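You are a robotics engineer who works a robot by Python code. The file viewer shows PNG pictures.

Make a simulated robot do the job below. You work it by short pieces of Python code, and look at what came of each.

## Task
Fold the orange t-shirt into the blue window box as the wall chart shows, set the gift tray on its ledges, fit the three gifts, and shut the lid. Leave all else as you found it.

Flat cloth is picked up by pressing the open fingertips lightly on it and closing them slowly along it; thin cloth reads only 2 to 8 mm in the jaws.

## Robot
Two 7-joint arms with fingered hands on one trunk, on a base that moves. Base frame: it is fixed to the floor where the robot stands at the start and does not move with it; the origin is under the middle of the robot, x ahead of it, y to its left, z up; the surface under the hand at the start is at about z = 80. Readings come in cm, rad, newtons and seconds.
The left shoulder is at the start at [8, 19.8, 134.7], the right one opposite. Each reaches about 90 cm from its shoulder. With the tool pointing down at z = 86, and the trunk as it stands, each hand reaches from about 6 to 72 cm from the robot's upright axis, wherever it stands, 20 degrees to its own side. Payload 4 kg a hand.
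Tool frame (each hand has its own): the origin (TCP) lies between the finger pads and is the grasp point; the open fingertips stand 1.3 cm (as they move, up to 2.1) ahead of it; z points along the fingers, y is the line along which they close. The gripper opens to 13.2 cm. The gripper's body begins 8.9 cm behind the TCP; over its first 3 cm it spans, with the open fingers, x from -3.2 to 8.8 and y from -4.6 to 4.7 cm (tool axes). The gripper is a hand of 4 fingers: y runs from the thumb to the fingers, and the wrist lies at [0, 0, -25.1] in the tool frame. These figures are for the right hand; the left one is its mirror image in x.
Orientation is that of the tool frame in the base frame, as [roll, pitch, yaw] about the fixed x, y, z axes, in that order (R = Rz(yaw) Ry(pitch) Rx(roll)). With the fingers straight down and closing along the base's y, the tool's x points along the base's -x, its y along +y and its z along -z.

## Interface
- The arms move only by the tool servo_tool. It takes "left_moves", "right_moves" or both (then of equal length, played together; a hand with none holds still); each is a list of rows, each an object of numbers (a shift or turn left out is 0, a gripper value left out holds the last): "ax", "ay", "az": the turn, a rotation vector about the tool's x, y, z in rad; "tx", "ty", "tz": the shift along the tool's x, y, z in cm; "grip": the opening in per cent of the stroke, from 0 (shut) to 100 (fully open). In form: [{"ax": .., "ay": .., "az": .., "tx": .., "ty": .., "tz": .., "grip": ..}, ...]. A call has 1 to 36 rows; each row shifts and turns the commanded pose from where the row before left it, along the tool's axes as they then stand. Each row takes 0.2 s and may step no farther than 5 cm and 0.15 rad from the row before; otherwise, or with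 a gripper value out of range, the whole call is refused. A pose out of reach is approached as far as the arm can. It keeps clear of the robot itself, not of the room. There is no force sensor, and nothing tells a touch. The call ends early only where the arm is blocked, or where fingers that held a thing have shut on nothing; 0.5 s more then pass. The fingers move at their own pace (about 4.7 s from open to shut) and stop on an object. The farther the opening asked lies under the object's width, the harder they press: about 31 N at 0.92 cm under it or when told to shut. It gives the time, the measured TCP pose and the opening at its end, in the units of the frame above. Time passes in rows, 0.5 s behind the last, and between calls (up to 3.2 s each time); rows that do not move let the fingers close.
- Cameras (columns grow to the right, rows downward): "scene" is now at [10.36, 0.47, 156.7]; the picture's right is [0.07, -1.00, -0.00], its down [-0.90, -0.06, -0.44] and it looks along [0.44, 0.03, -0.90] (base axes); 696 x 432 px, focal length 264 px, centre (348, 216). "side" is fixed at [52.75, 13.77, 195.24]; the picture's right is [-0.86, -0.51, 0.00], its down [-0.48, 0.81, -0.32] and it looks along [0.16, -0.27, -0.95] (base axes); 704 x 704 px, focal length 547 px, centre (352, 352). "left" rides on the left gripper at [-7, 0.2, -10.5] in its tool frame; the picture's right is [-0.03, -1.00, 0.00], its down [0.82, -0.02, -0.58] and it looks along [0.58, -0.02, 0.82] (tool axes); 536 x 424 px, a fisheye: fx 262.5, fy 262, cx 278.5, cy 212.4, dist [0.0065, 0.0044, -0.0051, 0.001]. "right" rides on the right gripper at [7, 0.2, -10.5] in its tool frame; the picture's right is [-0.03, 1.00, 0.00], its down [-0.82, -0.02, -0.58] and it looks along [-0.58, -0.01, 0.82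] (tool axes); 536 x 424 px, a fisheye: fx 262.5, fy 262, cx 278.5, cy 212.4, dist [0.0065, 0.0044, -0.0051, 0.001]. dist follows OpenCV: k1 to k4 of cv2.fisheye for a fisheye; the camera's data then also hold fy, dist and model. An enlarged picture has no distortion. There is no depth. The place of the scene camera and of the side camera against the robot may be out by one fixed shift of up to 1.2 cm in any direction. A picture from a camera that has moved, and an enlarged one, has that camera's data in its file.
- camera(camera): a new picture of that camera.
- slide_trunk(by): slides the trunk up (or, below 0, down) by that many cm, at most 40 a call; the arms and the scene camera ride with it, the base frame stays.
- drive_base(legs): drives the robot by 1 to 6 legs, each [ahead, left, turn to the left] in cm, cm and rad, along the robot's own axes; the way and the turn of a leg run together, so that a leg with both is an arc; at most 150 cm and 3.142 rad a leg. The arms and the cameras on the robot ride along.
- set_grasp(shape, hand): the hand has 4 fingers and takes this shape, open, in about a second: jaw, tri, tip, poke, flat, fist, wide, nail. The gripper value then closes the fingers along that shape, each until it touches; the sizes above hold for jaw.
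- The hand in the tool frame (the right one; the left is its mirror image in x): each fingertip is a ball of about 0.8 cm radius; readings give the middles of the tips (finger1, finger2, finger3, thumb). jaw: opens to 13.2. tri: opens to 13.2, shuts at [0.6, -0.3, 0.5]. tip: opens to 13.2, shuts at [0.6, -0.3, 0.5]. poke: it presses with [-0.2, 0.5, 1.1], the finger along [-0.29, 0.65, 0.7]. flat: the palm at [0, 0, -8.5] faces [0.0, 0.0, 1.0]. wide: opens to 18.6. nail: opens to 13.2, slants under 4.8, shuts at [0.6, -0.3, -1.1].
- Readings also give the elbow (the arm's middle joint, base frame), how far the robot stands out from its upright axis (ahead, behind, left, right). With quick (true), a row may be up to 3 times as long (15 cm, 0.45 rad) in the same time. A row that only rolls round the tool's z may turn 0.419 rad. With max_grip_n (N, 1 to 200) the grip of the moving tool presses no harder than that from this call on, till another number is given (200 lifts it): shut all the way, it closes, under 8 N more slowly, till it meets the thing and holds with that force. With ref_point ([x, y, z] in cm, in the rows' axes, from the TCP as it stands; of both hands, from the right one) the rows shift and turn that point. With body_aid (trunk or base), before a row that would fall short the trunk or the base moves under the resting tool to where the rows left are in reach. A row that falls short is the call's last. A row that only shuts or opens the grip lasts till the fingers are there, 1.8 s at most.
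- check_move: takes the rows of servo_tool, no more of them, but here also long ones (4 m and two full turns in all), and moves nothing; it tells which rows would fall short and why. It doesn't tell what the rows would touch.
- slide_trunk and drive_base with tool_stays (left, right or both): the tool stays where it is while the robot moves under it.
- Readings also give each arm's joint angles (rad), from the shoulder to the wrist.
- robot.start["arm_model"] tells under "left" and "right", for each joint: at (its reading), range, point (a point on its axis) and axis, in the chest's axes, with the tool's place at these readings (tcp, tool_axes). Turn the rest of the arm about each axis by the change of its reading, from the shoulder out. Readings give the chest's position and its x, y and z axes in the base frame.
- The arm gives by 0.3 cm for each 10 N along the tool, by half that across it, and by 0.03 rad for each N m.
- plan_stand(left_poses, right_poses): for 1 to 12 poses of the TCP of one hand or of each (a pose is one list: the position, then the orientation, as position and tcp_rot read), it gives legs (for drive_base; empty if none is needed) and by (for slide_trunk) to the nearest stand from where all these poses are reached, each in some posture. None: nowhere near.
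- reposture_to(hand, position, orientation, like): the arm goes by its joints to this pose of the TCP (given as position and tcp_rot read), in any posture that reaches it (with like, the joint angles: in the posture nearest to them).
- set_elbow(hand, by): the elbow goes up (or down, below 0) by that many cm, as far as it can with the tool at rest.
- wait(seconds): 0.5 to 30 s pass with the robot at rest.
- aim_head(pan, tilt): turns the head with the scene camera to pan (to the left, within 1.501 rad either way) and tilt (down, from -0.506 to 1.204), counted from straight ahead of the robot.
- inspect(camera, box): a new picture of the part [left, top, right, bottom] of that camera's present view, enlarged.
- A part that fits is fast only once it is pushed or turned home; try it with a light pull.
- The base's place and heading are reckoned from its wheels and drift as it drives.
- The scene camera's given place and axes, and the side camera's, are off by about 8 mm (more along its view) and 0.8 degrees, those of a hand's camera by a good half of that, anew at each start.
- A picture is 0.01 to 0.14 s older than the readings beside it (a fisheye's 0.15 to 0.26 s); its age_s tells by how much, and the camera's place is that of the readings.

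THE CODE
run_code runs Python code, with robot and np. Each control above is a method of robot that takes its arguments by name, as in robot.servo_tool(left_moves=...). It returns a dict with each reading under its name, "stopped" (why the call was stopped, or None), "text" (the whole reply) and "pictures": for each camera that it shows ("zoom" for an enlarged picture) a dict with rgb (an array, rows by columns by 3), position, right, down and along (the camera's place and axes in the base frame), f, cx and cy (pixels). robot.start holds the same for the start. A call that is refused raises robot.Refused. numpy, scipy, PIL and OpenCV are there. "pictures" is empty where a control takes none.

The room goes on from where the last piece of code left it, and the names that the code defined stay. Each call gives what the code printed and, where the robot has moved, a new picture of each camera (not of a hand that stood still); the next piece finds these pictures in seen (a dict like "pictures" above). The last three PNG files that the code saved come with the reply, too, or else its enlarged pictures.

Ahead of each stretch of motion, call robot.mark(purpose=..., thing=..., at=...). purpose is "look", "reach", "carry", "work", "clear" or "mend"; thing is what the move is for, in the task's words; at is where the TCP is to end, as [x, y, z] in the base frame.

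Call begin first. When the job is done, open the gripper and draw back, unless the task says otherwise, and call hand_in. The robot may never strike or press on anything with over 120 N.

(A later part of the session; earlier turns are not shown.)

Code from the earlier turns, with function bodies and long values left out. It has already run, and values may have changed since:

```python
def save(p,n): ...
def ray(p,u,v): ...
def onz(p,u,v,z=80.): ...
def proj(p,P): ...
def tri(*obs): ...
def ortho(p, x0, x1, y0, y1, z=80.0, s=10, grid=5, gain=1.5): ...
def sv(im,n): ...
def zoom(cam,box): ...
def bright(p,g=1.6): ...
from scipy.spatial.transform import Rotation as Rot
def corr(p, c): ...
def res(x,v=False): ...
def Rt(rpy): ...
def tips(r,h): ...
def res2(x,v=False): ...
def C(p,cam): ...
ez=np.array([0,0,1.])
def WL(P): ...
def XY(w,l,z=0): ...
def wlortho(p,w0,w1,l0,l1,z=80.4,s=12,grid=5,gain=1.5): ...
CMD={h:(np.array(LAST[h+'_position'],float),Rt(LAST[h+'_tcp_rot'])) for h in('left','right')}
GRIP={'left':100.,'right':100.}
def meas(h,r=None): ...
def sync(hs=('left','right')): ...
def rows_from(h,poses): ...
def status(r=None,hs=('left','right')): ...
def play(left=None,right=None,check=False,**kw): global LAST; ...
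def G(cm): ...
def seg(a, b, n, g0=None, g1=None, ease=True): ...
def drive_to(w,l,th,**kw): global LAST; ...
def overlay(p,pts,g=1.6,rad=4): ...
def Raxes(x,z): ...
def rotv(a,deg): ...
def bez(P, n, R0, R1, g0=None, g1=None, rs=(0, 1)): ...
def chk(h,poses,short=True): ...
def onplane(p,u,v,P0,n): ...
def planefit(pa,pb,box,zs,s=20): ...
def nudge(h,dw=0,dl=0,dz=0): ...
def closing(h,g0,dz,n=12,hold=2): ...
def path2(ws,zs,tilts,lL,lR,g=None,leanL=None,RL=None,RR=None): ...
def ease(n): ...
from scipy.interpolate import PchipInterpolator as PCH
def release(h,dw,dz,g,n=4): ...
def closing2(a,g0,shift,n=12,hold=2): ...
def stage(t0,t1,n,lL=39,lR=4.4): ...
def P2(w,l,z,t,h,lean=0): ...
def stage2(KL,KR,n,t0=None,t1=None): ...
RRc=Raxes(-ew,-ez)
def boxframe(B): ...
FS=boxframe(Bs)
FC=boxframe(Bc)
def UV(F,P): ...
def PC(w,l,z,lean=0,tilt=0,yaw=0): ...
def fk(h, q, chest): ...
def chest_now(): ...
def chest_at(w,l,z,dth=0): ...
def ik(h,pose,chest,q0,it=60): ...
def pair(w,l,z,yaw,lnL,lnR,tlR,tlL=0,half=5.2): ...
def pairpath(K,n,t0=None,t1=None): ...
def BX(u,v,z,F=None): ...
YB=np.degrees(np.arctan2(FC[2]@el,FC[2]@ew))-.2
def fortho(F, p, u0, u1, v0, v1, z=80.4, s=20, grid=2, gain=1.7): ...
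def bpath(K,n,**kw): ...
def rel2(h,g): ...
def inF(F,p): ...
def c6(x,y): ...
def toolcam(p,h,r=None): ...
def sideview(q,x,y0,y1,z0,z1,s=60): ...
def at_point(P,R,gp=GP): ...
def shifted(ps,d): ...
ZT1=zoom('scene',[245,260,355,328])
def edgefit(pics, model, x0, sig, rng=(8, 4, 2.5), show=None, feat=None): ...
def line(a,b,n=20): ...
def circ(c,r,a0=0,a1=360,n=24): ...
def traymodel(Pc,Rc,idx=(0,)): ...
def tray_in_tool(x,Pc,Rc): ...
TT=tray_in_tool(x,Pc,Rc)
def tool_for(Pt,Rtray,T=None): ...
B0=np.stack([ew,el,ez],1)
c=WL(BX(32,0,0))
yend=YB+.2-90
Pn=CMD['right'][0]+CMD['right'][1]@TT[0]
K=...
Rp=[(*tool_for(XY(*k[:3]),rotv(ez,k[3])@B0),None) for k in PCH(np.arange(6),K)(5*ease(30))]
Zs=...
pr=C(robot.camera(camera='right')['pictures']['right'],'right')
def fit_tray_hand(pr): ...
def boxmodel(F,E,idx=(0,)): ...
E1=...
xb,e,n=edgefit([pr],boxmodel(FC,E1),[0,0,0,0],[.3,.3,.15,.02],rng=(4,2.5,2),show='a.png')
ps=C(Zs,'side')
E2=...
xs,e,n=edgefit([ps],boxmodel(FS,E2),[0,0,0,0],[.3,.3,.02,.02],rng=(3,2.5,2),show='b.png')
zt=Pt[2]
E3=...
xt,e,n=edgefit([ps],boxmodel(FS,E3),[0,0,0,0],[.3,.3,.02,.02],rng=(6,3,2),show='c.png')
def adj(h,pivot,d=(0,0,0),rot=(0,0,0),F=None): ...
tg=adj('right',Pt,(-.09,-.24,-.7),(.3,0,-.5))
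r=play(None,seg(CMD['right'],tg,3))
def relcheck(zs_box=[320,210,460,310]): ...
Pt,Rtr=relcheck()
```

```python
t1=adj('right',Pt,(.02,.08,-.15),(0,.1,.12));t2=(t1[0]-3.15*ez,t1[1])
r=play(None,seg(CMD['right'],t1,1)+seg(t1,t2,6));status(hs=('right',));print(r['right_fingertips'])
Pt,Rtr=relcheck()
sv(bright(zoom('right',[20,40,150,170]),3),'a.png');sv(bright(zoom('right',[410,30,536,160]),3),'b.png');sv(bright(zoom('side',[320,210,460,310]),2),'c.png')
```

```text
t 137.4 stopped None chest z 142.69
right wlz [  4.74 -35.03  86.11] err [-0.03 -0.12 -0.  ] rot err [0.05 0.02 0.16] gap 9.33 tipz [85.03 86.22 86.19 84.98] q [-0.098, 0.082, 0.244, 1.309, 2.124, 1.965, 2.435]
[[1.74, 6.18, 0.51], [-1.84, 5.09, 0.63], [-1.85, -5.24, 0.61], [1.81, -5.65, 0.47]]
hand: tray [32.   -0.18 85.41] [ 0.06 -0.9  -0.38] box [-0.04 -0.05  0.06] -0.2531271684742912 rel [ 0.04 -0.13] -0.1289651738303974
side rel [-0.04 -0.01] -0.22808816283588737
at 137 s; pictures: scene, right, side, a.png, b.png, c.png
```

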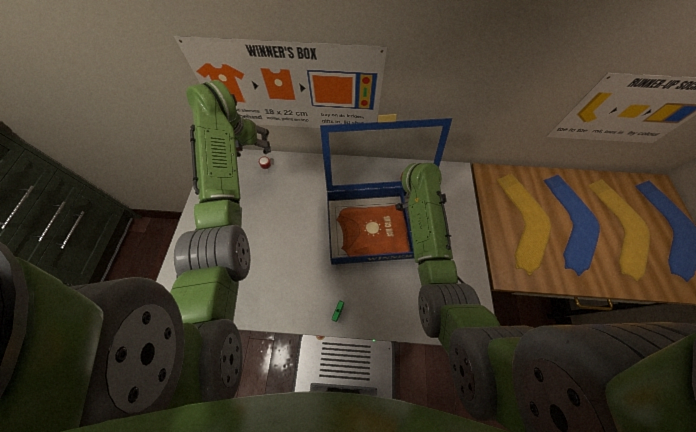

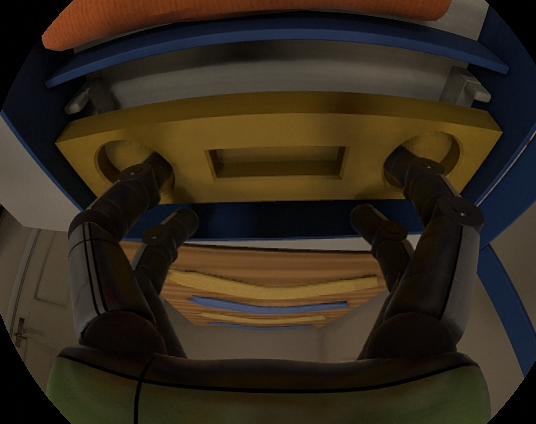

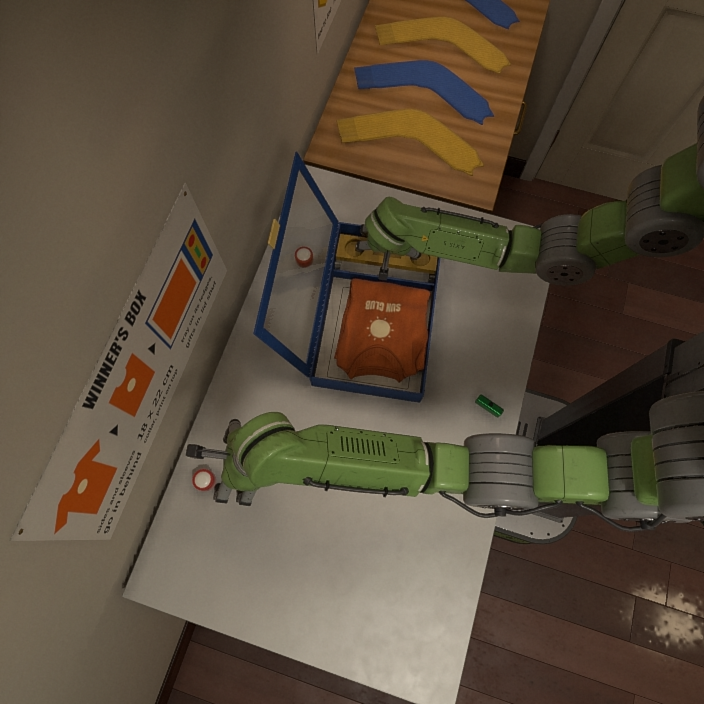

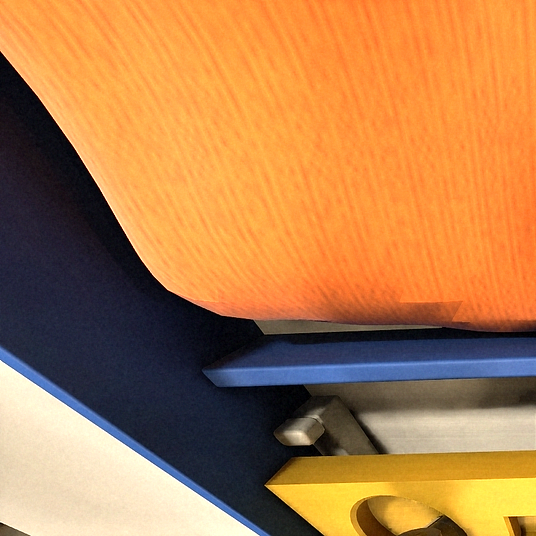

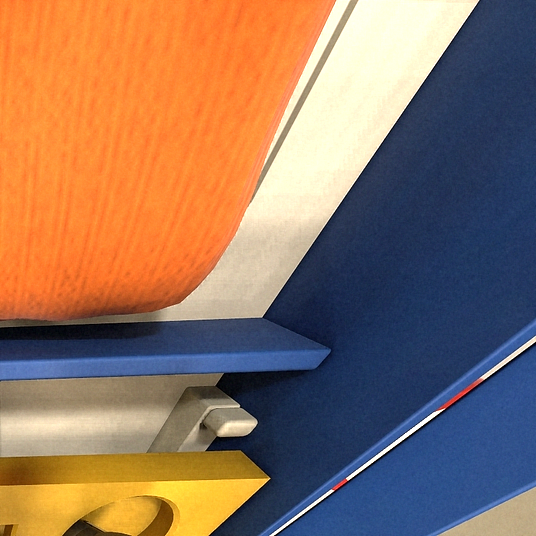

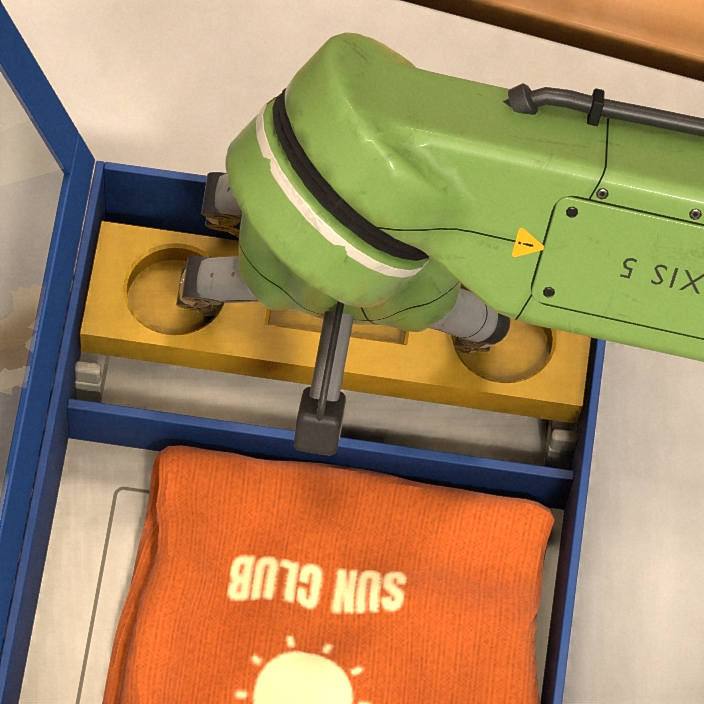

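```python
t1=adj('right',Pt,(0,0,-1.5),(0,.3,.15))
r=play(None,seg(CMD['right'],t1,5));status(hs=('right',));print(r['right_fingertips'])
Pt,Rtr=relcheck()
sv(bright(zoom('side',[326,228,362,276]),2),'a.png');sv(bright(zoom('side',[412,243,448,291]),2),'b.png')
```

```text
t 138.9 stopped None chest z 142.71
right wlz [  4.96 -34.89  85.2 ] err [0.18 0.02 0.59] rot err [-0.02 -0.3   0.23] gap 9.15 tipz [84.22 85.47 85.38 84.05] q [-0.096, 0.103, 0.22, 1.283, 2.152, 1.916, 2.47]
[[1.8, 6.22, 0.41], [-1.8, 5.1, 0.47], [-1.82, -5.05, 0.47], [1.81, -5.65, 0.47]]
hand: tray [31.78  0.04 84.67] [  0.43 -11.82  -0.14] box [0.06 0.01 0.02] 0.3346054744100533 rel [-0.29  0.03] -0.47954642847932083
side rel [ 0.09 -0.08] -0.38675351273355035
at 139 s; pictures: scene, right, side, a.png, b.png
```

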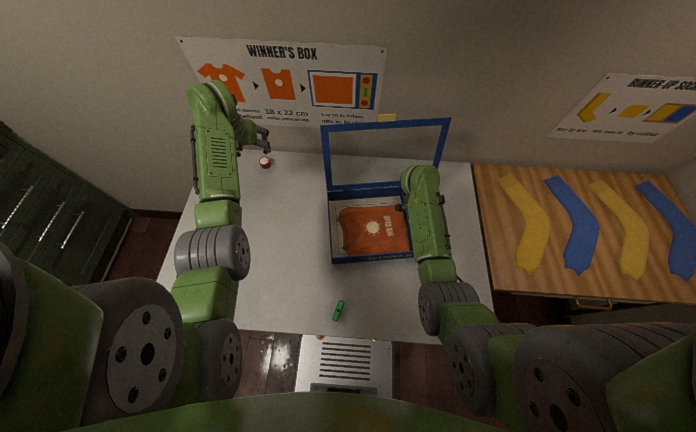

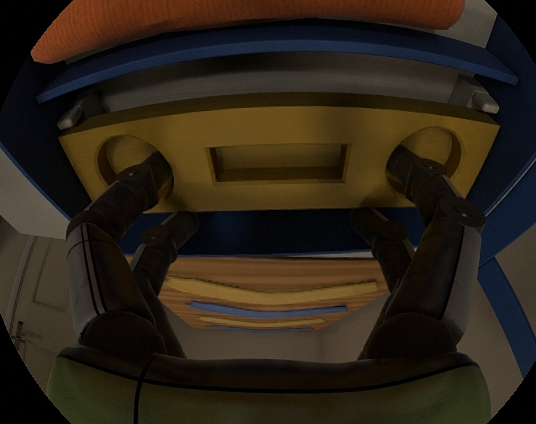

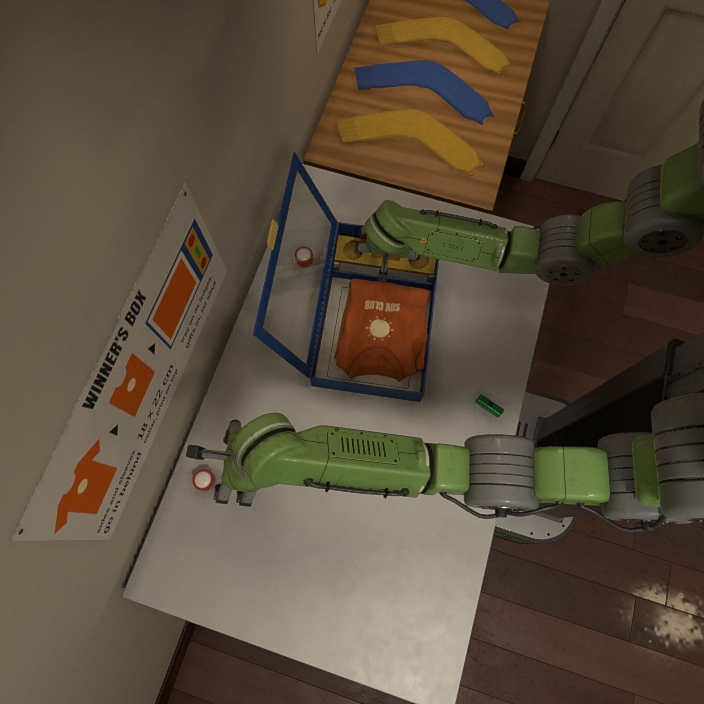

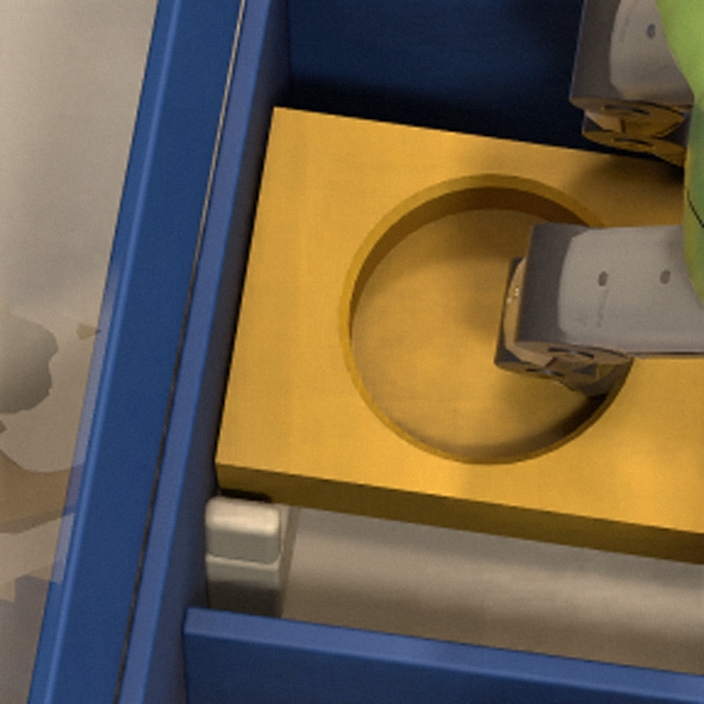

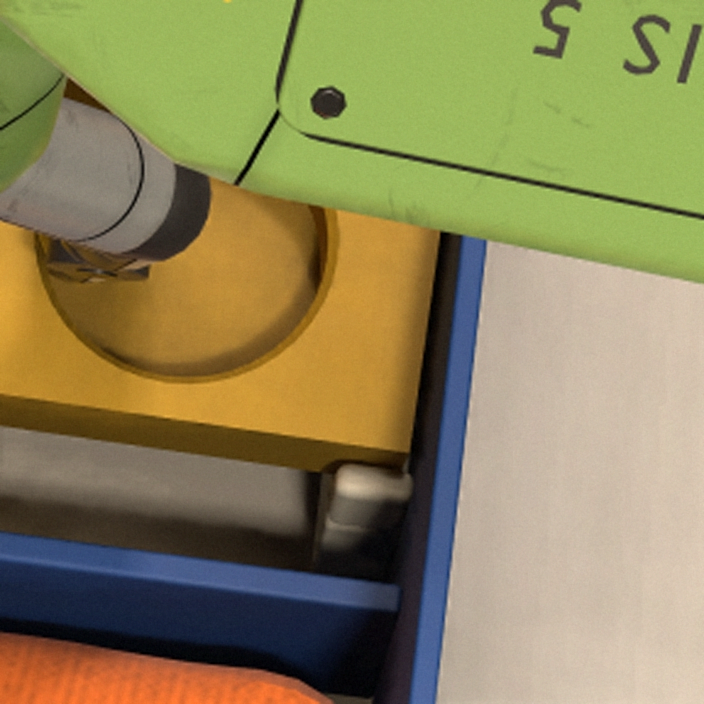

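```python
robot.mark(purpose='mend',thing='gift tray',at=[float(v) for v in CMD['right'][0]])
t1=adj('right',Pt,(-.05,.1,.85),(0,0,.2));t2=adj('right',Pt,(-.36,.17,.9),(0,0,.4))
r=play(None,seg(CMD['right'],t1,2)+seg(t1,t2,2));status(hs=('right',));print(r['right_fingertips'])
TT0=TT;P,R=meas('right');TT=(R.T@(Pt-np.array([*XY(4.96,-34.89,85.2)])),R.T@Rtr)
Pt,Rtr=relcheck()
Zx=zoom('right',[20,70,110,160]);sv(bright(Zx,3.5),'a.png');Zy=zoom('right',[440,55,530,145]);sv(bright(Zy,3.5),'b.png');sv(bright(zoom('side',[326,228,362,276]),2),'c.png')
```

```text
t 140.9 stopped None chest z 142.69
right wlz [  4.85 -34.58  85.57] err [-0.05 -0.05  0.06] rot err [-0.06 -0.03 -0.22] gap 9.33 tipz [84.43 85.81 85.6  84.44] q [-0.106, 0.093, 0.232, 1.295, 2.136, 1.946, 2.457]
[[1.77, 6.25, 0.57], [-1.8, 5.1, 0.47], [-1.79, -5.11, 0.64], [1.81, -5.65, 0.47]]
hand: tray [31.51  0.04 84.93] [ 0.05 -6.85 -0.15] box [-0.07 -0.07  0.02] 0.01892861210004879 rel [-0.42  0.1 ] -0.16996142734144423
side rel [-0.11  0.2 ] 0.7920535029708201
at 141 s; pictures: scene, right, side, a.png, b.png, c.png
```

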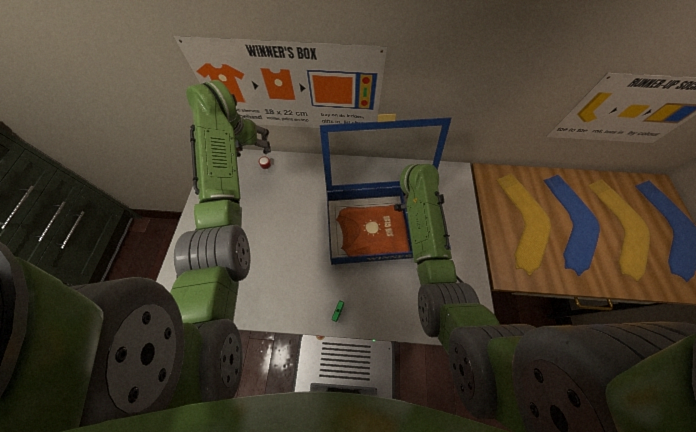

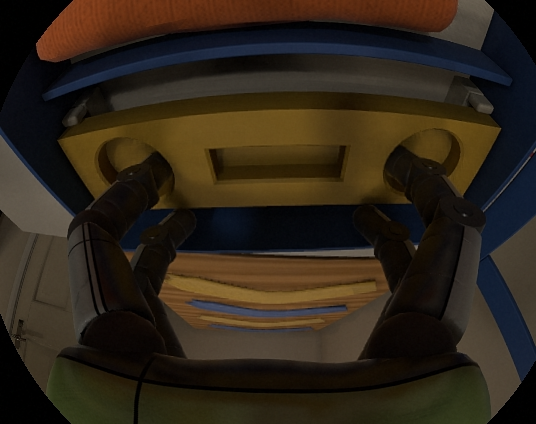

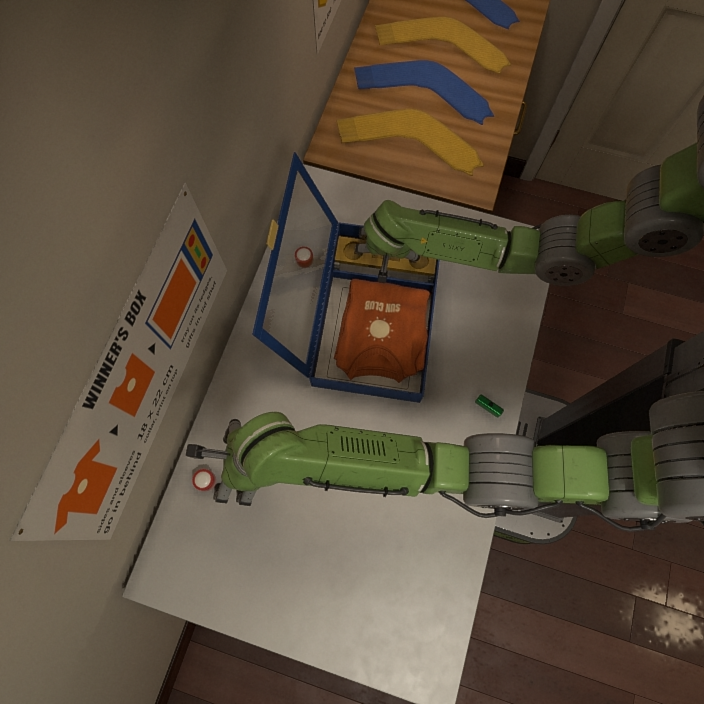

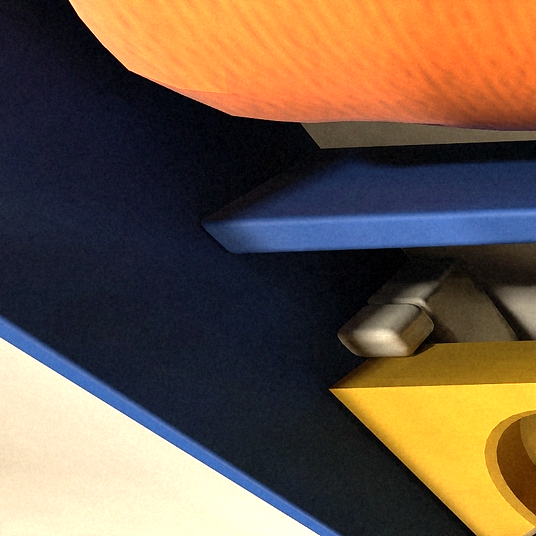

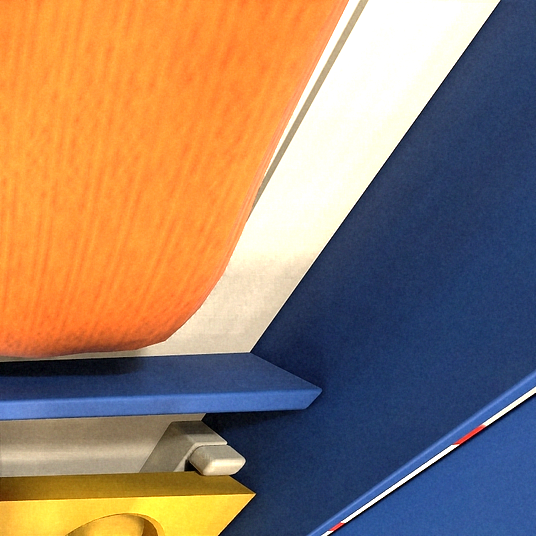

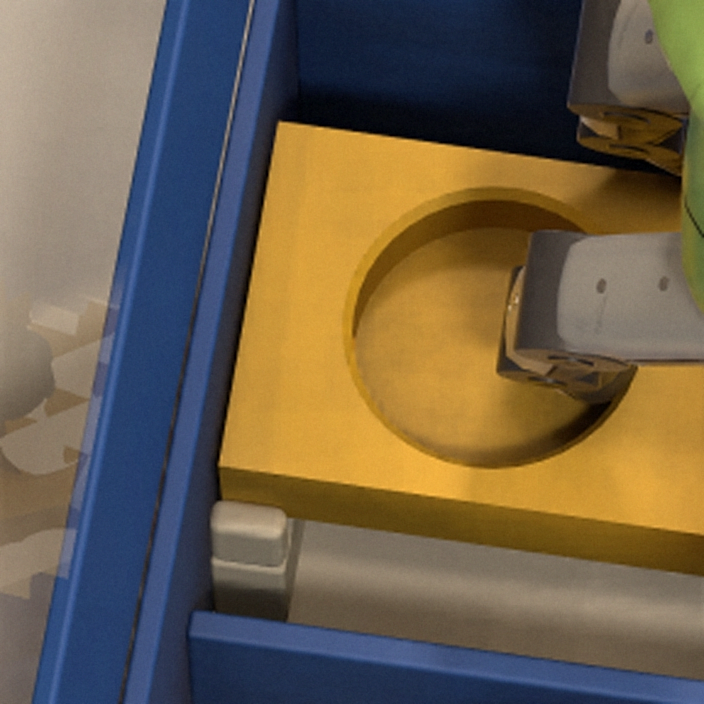

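```python
robot.mark(purpose='carry',thing='gift tray',at=[float(v) for v in CMD['right'][0]-.85*ez])
t1=adj('right',Pt,(.04,-.03,-.8))
r=play(None,seg(CMD['right'],t1,4));status(hs=('right',));print(r['right_fingertips'])
TT=TT0
Pt,Rtr=relcheck()
Zx=zoom('right',[20,70,110,160]);sv(bright(Zx,3.5),'a.png');sv(bright(zoom('side',[412,243,448,291]),2),'b.png');sv(bright(zoom('side',[326,228,362,276]),2),'c.png')
```

```text
t 142.2 stopped None chest z 142.69
right wlz [  4.8  -34.61  84.77] err [-0.08 -0.04  0.06] rot err [-0.04 -0.08 -0.25] gap 9.35 tipz [83.73 85.02 84.83 83.64] q [-0.105, 0.099, 0.215, 1.281, 2.154, 1.913, 2.484]
[[1.8, 6.21, 0.45], [-1.8, 5.1, 0.47], [-1.76, -5.14, 0.59], [1.81, -5.65, 0.47]]
hand: tray [31.61  0.06 84.09] [-0.25 -1.24 -0.51] box [-0.12 -0.02  0.05] -0.25160800705552383 rel [-0.27  0.08] -0.2600404404810565
side rel [-0.1   0.16] 0.6554321609621422
at 142 s; pictures: scene, right, side, a.png, b.png, c.png
```

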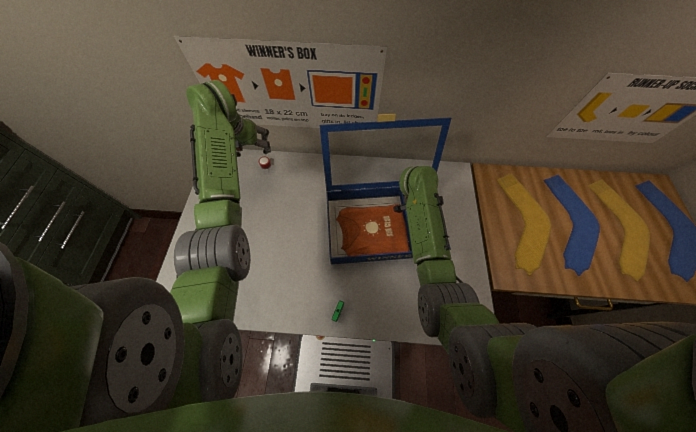

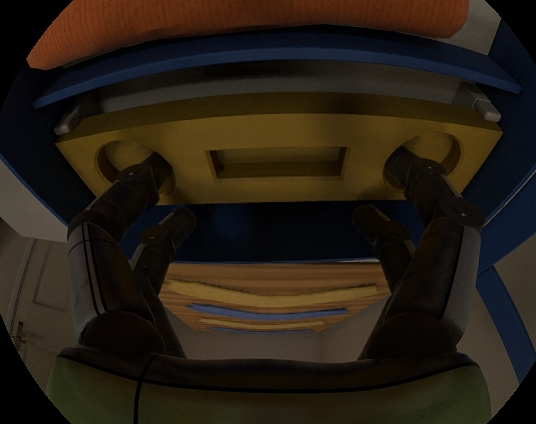

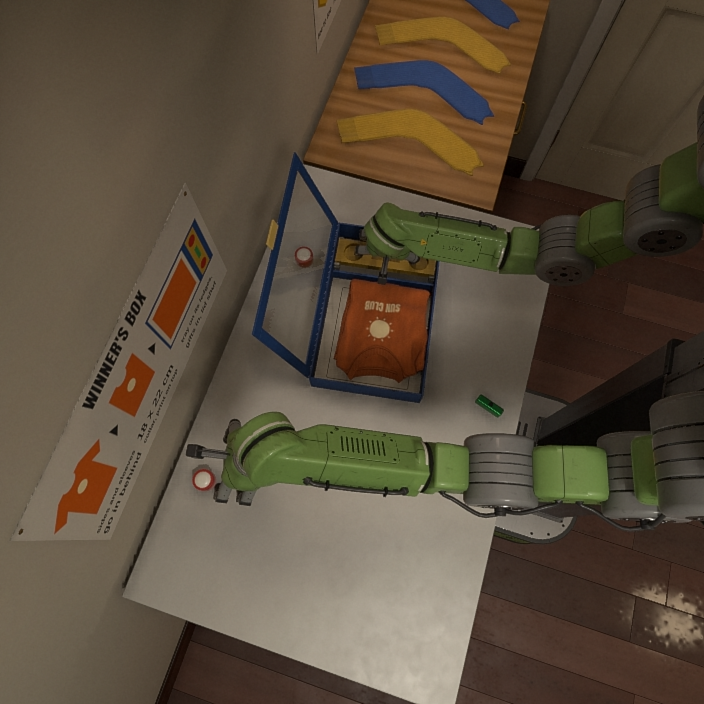

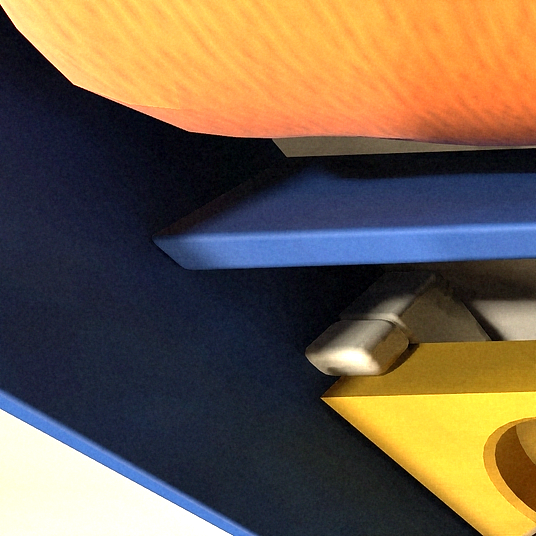

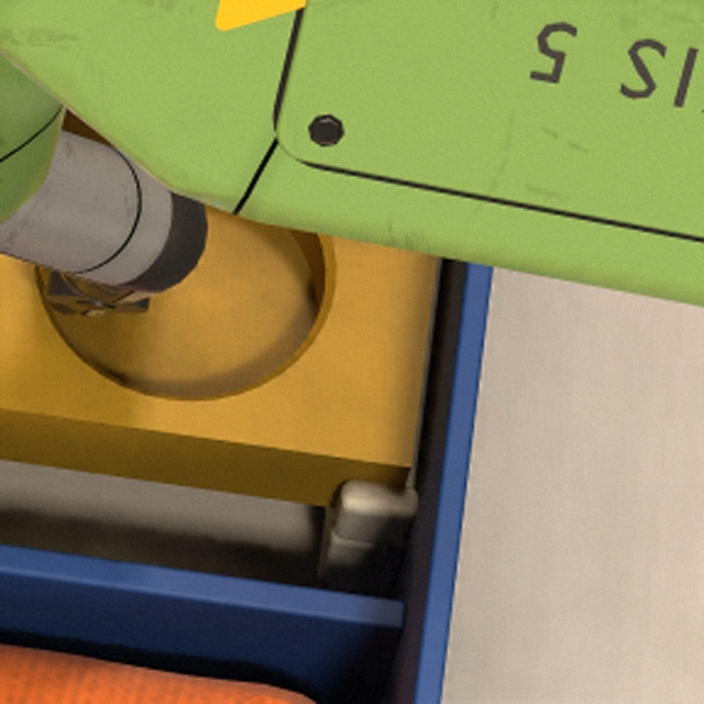

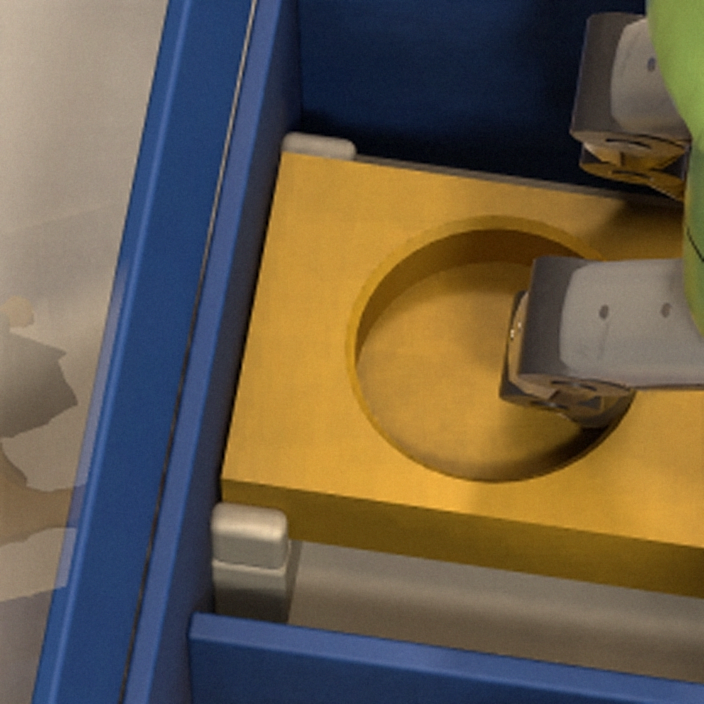

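```python
r=play(None,seg(CMD['right'],adj('right',Pt,(0,0,-.12)),1),max_grip_n=200);status(hs=('right',))
robot.mark(purpose='clear',thing='gift tray',at=[float(v) for v in CMD['right'][0]+6*ez])
keep=CMD['right'];r=robot.set_grasp(shape='jaw',hand='right');LAST=r;GRIP['right']=100;status(hs=('right',));print(r['right_fingertips'])
RG=rotv(ez,-16.5)@RRc
p0=CMD['right'][0]
Rp=seg(CMD['right'],(p0+3*ez,CMD['right'][1]),3,ease=False)
Rp+=bez([Rp[-1][0],p0+11*ez,XY(-20,-14,97),XY(-26,-7.1,92),XY(-26,-7.1,86.5)],21,CMD['right'][1],RG,None,G(3.6),rs=(.12,1))
for p,R,g in Rp[::3]: print(UV(FC,p),end='')
r=play(None,Rp+[(XY(-26,-7.1,82.6),RG,None)],check=True)
if 'every row' in r['text']:
    robot.mark(purpose='reach',thing='green gift',at=[float(v) for v in XY(-26,-7.1,82.6)])
    r=play(None,Rp);status(hs=('right',))
    Zg=zoom('right',[200,70,360,260]);sv(bright(Zg,2.4),'a.png')
    Zs=zoom('side',[320,210,460,310]);sv(bright(Zs,1.8),'b.png')
    Zb=zoom('scene',[395,180,465,265]);sv(bright(Zb,1.8),'c.png')
```

```text
t 142.9 stopped None chest z 142.7
right wlz [  4.83 -34.56  84.7 ] err [-0.05  0.01  0.11] rot err [-0.06 -0.03 -0.33] gap 9.1 tipz [83.57 84.86 84.71 83.57] q [-0.105, 0.105, 0.213, 1.276, 2.155, 1.911, 2.484]
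t 143.8 stopped None chest z 142.69
right wlz [  4.87 -34.61  84.67] err [-0.01 -0.04  0.08] rot err [-0.06 -0.03 -0.33] gap 12.84 tipz [83.52 84.89 84.8  83.38] q [-0.105, 0.105, 0.213, 1.274, 2.157, 1.909, 2.485]
[[1.77, 7.43, 0.59], [-1.78, 7.34, 0.5], [-1.82, -7.26, 0.53], [1.8, -7.2, 0.64]]
[33.07 -0.16 85.59][32.97 -0.26 88.43][30.56 -2.36 91.35][24.17 -7.86 93.66][ 15.45 -15.17  94.25][  7.67 -21.46  92.94][  2.97 -25.05  90.43][  1.29 -26.25  87.81]every row is in reach
right fingertips at the last pose, as now bent (base frame): [[39.2, -15.6, 82.1], [42.8, -15.8, 82.2], [41.9, -30.6, 82.1], [38.3, -30.1, 82.0]]
t 149.3 stopped None chest z 143.05
right wlz [-26.07  -7.09  86.62] err [-0.07  0.01  0.12] rot err [0.03 0.11 0.06] gap 3.52 tipz [86.05 86.21 86.14 86.12] q [-1.107, -0.405, 0.281, 1.854, 2.398, 2.145, 2.224]
at 149 s; pictures: scene, right, side, a.png, b.png, c.png
```

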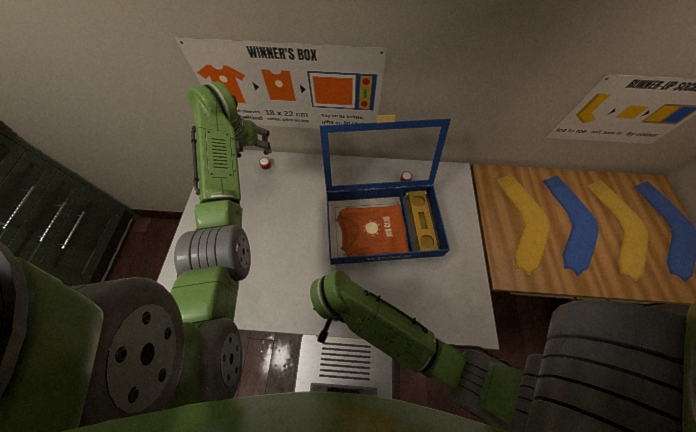

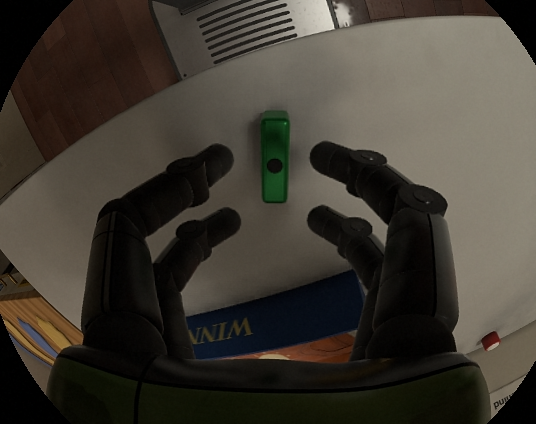

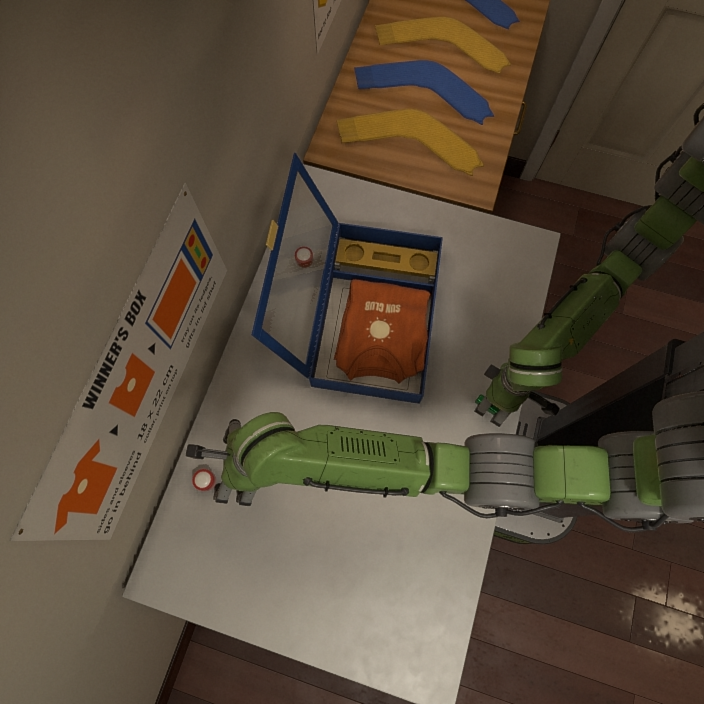

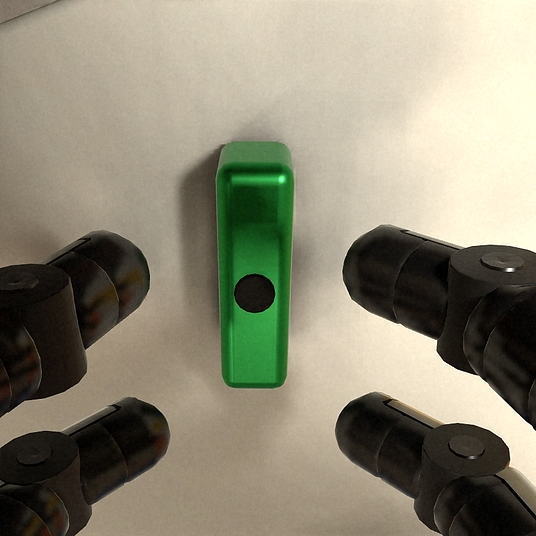

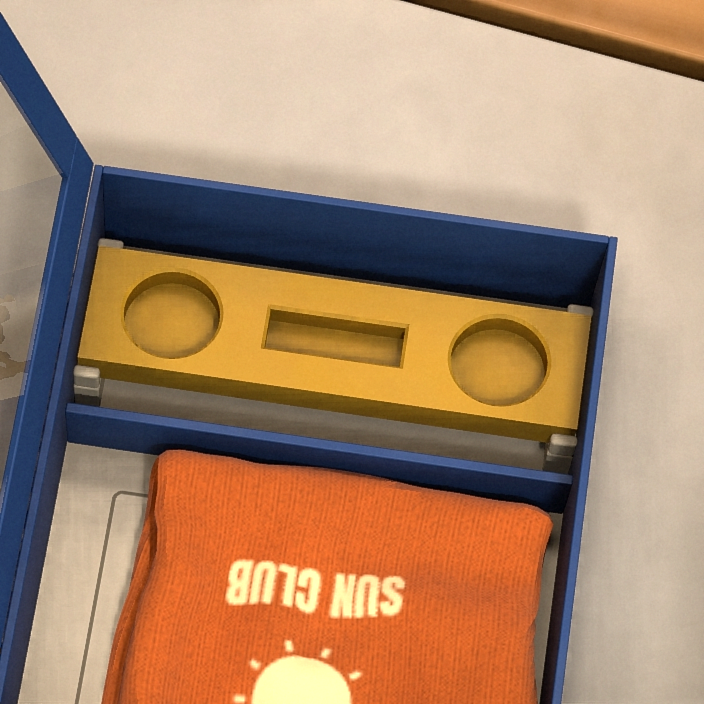

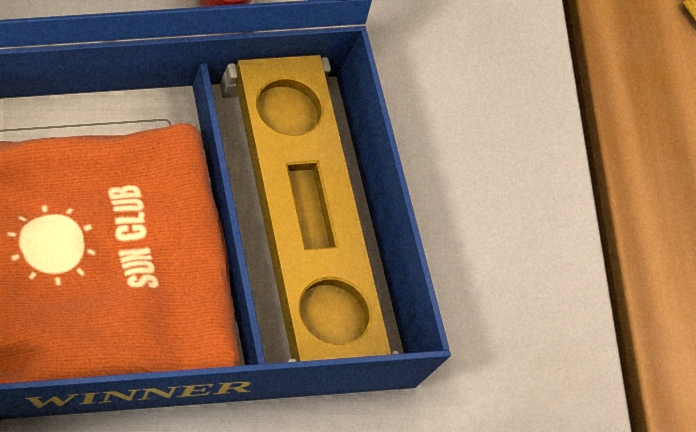

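```python
qg=C(Zg,'right');P,R=meas('right')
X,e=tri((qg,255,293),(C(ZT1,'scene'),*proj(C(ZT1,'scene'),XY(-25.9,-7.05,81.65))[0]));print(WL(X),e)
for z in(82.55,):
    print('dot',R.T@(onz(qg,255,293,z)-P))
for z in(82.25,):
    print('sides',[R.T@(onz(qg,*uv,z)-P) for uv in((216,185),(295,185),(223,378),(287,378))],'far end',R.T@(onz(qg,255,388,82.4)-P),'near bottom',R.T@(onz(qg,256,141,80.2)-P))
def pocketmodel(F,zt,idx=(0,)):
    M=np.stack([F[1],F[2],ez],1)
    def m(x):
        R=M@Rot.from_rotvec([0,0,x[3]]).as_matrix();P=F[0]+M@(np.array([32,0,zt])+x[:3])
        E=[line((-2.92,-11,0),(-2.92,11,0),30),line((2.92,-10,0),(2.92,10,0),30),circ((0,7.55,0),x[4],100,260,16),circ((0,-7.55,0),x[4],100,260,16),line((-1.17,-3,0),(-1.17,3,0),10),line((-2.5,11.35,0),(2.5,11.35,0),10),line((-2.5,-11.35,0),(2.5,-11.35,0),10)]
        return [(P+e[0]@R.T,e[1]@R.T,idx) for e in E]
    return m
xp,e,n=edgefit([C(Zs,'side')],pocketmodel(FS,83.95),[-.2,0,0,0,2.32],[.3,.3,.001,.02,.05],rng=(6,3,2),show='a.png');print('side',xp,np.degrees(xp[3]),e)
xq,e,n=edgefit([C(Zb,'scene')],pocketmodel(FC,83.95),[-.2,0,0,0,2.32],[.3,.3,.001,.02,.05],rng=(6,3,2),show='b.png');print('scene',xq,np.degrees(xq[3]),e)
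print('hand cam tray',UV(FC,Pt))
```

```text
[-26.05  -7.11  82.96] [np.float64(0.008859542710873228), np.float64(0.008859542710871771)]
dot [-0.22 -0.03  4.07]
sides [array([ 2.34, -0.86,  4.37]), array([2.3 , 0.95, 4.37]), array([-2.88, -0.99,  4.36]), array([-2.92,  0.77,  4.36])] far end [-3.13 -0.12  4.21] near bottom [2.8  0.05 6.43]
side [-0.19  0.01  0.   -0.    2.48] -0.09442358373440375 0.3235330245452806
scene [-0.41 -0.09 -0.   -0.01  2.33] -0.3401442396491561 0.24698792426338437
hand cam tray [31.61  0.06 84.09]
at 149 s; pictures: a.png, b.png
```

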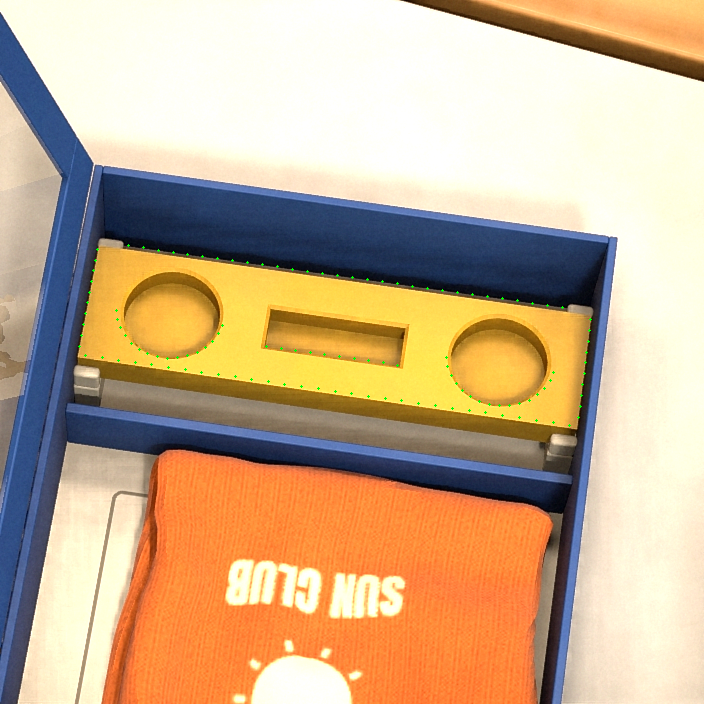

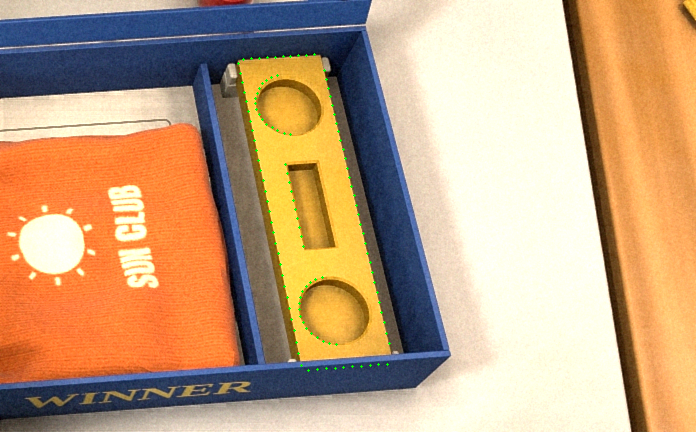

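```python
RG2=CMD['right'][1]@rotv([0,0,1],1.6)
pg=P+R@np.array([-.1,-.03,0]);pg=pg+(CMD['right'][0]-P);pg[2]=82.55
Rp=seg(CMD['right'],(pg,RG2),6,None,G(2.9));Rp+=[(pg,RG2,G(g)) for g in(2.4,2.0,1.6,1.2,.8,.8)]
r=play(None,Rp,max_grip_n=14);status(hs=('right',));print(r['right_fingertips'])
Zg=zoom('right',[200,70,360,260]);sv(bright(Zg,2.4),'a.png')
if 1.3<r['right_finger_gap']<2.3:
    RP=rotv(ez,YB)@RRc;pp=BX(31.7,0,87.6)
    Rp=bez([pg,pg+10*ez,BX(22,-22,96),BX(31.7,-4,94),pp],22,RG2,RP)
    for p,R_,g in Rp[::2]: print(UV(FC,p),end='')
    r=play(None,Rp,check=True)
    if 'every row' in r['text']:
        robot.mark(purpose='carry',thing='green gift',at=[float(v) for v in BX(31.7,0,85.4)])
        r=play(None,Rp);status(hs=('right',))
        Zg2=zoom('right',[180,40,380,280]);sv(bright(Zg2,2.4),'b.png')
        Zs=zoom('side',[345,225,425,290]);sv(bright(Zs,1.8),'c.png')
```

```text
t 152.6 stopped None chest z 143.05
right wlz [-26.    -7.09  82.65] err [-0.08  0.07  0.1 ] rot err [ 0.31 -0.14  0.05] gap 2.07 tipz [82.32 82.35 82.26 82.26] q [-1.105, -0.363, 0.199, 1.775, 2.501, 1.958, 2.353]
[[1.79, 1.39, 0.33], [-1.75, 1.35, 0.31], [-1.92, -1.43, 0.39], [1.78, -1.51, 0.38]]
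[  1.26 -26.27  83.55][  2.17 -26.04  85.95][  4.5  -25.28  88.49][  8.32 -23.7   90.74][ 13.24 -21.08  92.4 ][ 18.52 -17.47  93.27][ 23.4  -13.19  93.31][27.26 -8.81 92.59][29.83 -4.97 91.32][31.19 -2.14 89.76][31.66 -0.47 88.24]every row is in reach
right fingertips at the last pose, as now bent (base frame): [[74.3, -41.0, 87.4], [77.6, -39.6, 87.4], [78.7, -42.2, 87.3], [75.3, -43.7, 87.3]]
t 157.4 stopped None chest z 143.05
right wlz [  4.8  -33.18  87.64] err [-0.02  0.01  0.04] rot err [ 0.08  0.03 -0.02] gap 2.05 tipz [87.31 87.33 87.25 87.26] q [0.079, 0.052, 0.405, 1.236, 2.435, 2.084, 0.635]
at 157 s; pictures: scene, right, side, a.png, b.png, c.png
```

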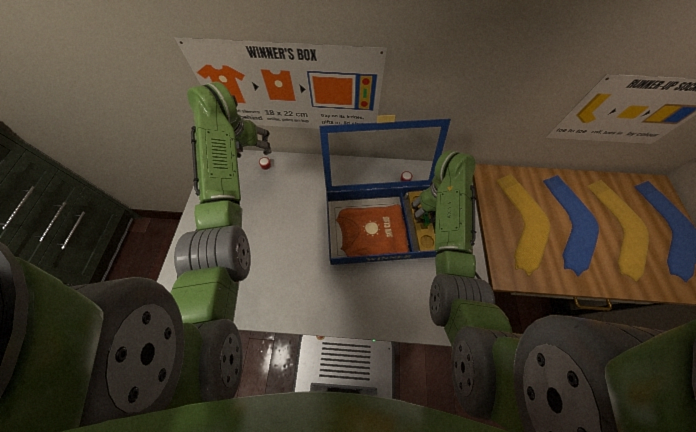

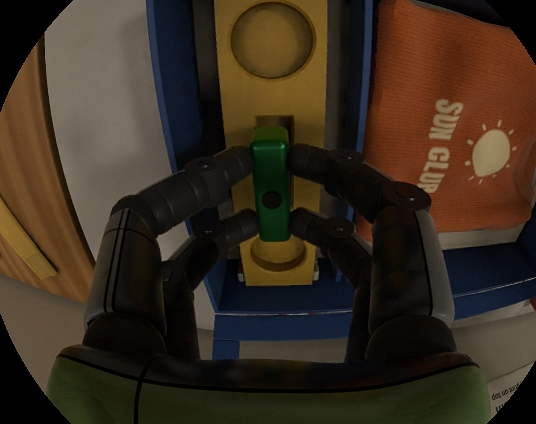

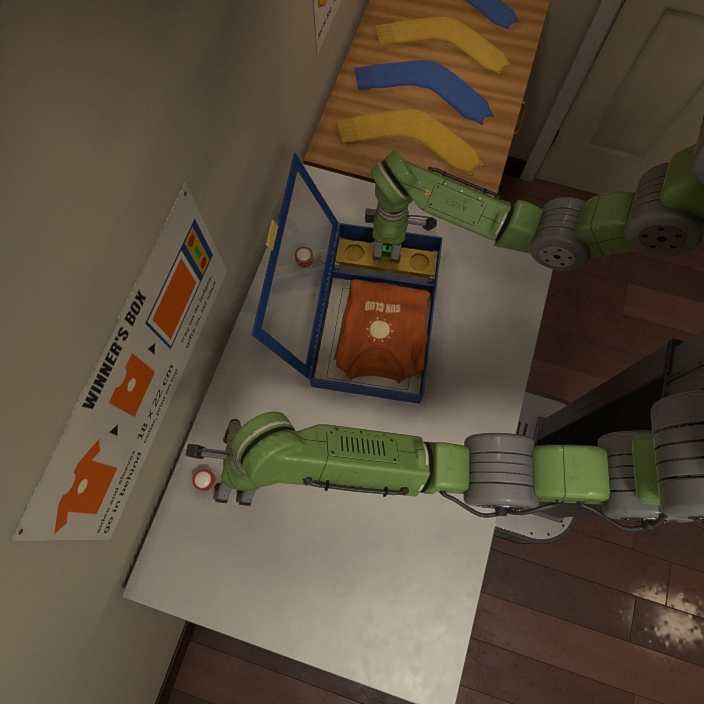

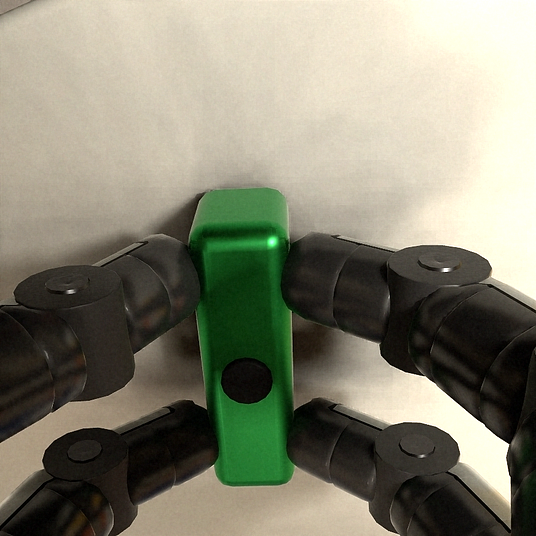

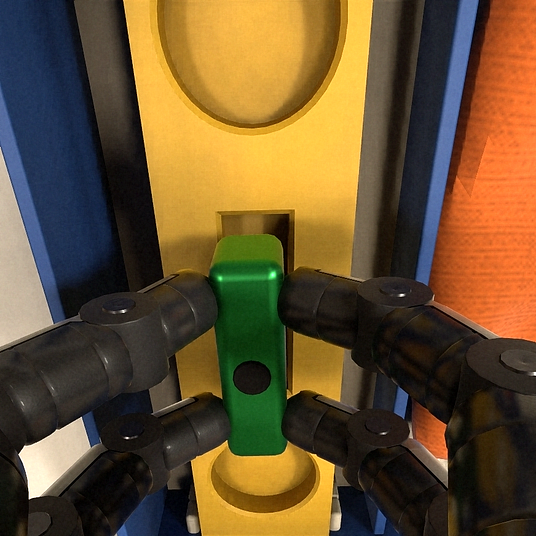

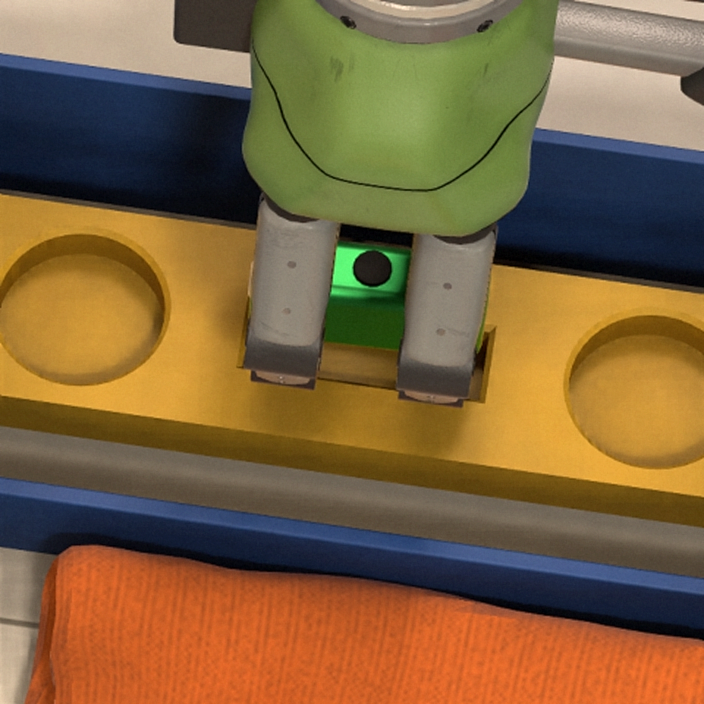

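```python
import inspect as _i
status()
print(FC, FS)
```

```text
t 157.4 stopped None chest z 143.05
left wlz [ 16.02  21.91 102.45] err [-0.   -0.02  0.05] rot err [0. 0. 0.] gap 6.41 tipz [102.67 101.28 101.29 102.7 ] q [0.23, -0.061, 1.096, 0.82, 2.599, 1.778, -2.149]
right wlz [  4.8  -33.18  87.64] err [-0.02  0.01  0.04] rot err [ 0.08  0.03 -0.02] gap 2.05 tipz [87.31 87.33 87.25 87.26] q [0.079, 0.052, 0.405, 1.236, 2.435, 2.084, 0.635]
(array([ 64.62, -12.13,   0.  ]), array([ 0.38, -0.93,  0.  ]), array([0.93, 0.38, 0.  ])) (array([ 64.78, -12.47,   0.  ]), array([ 0.37, -0.93,  0.  ]), array([0.93, 0.37, 0.  ]))
at 157 s; pictures: none, as the robot has not moved
```

```python
Zg2=zoom('right',[180,40,380,280]); Zs=zoom('side',[345,225,425,290])
Zr=robot.camera(camera='right')['pictures']['right']
from PIL import Image
Image.fromarray(Zg2['rgb']).save('a.png');Image.fromarray(Zs['rgb']).save('b.png');Image.fromarray(Zr['rgb']).save('c.png')
print(Zg2['rgb'].shape,Zs['rgb'].shape)
```

```text
(536, 536, 3) (704, 704, 3)
at 157 s; pictures: a.png, b.png, c.png
```

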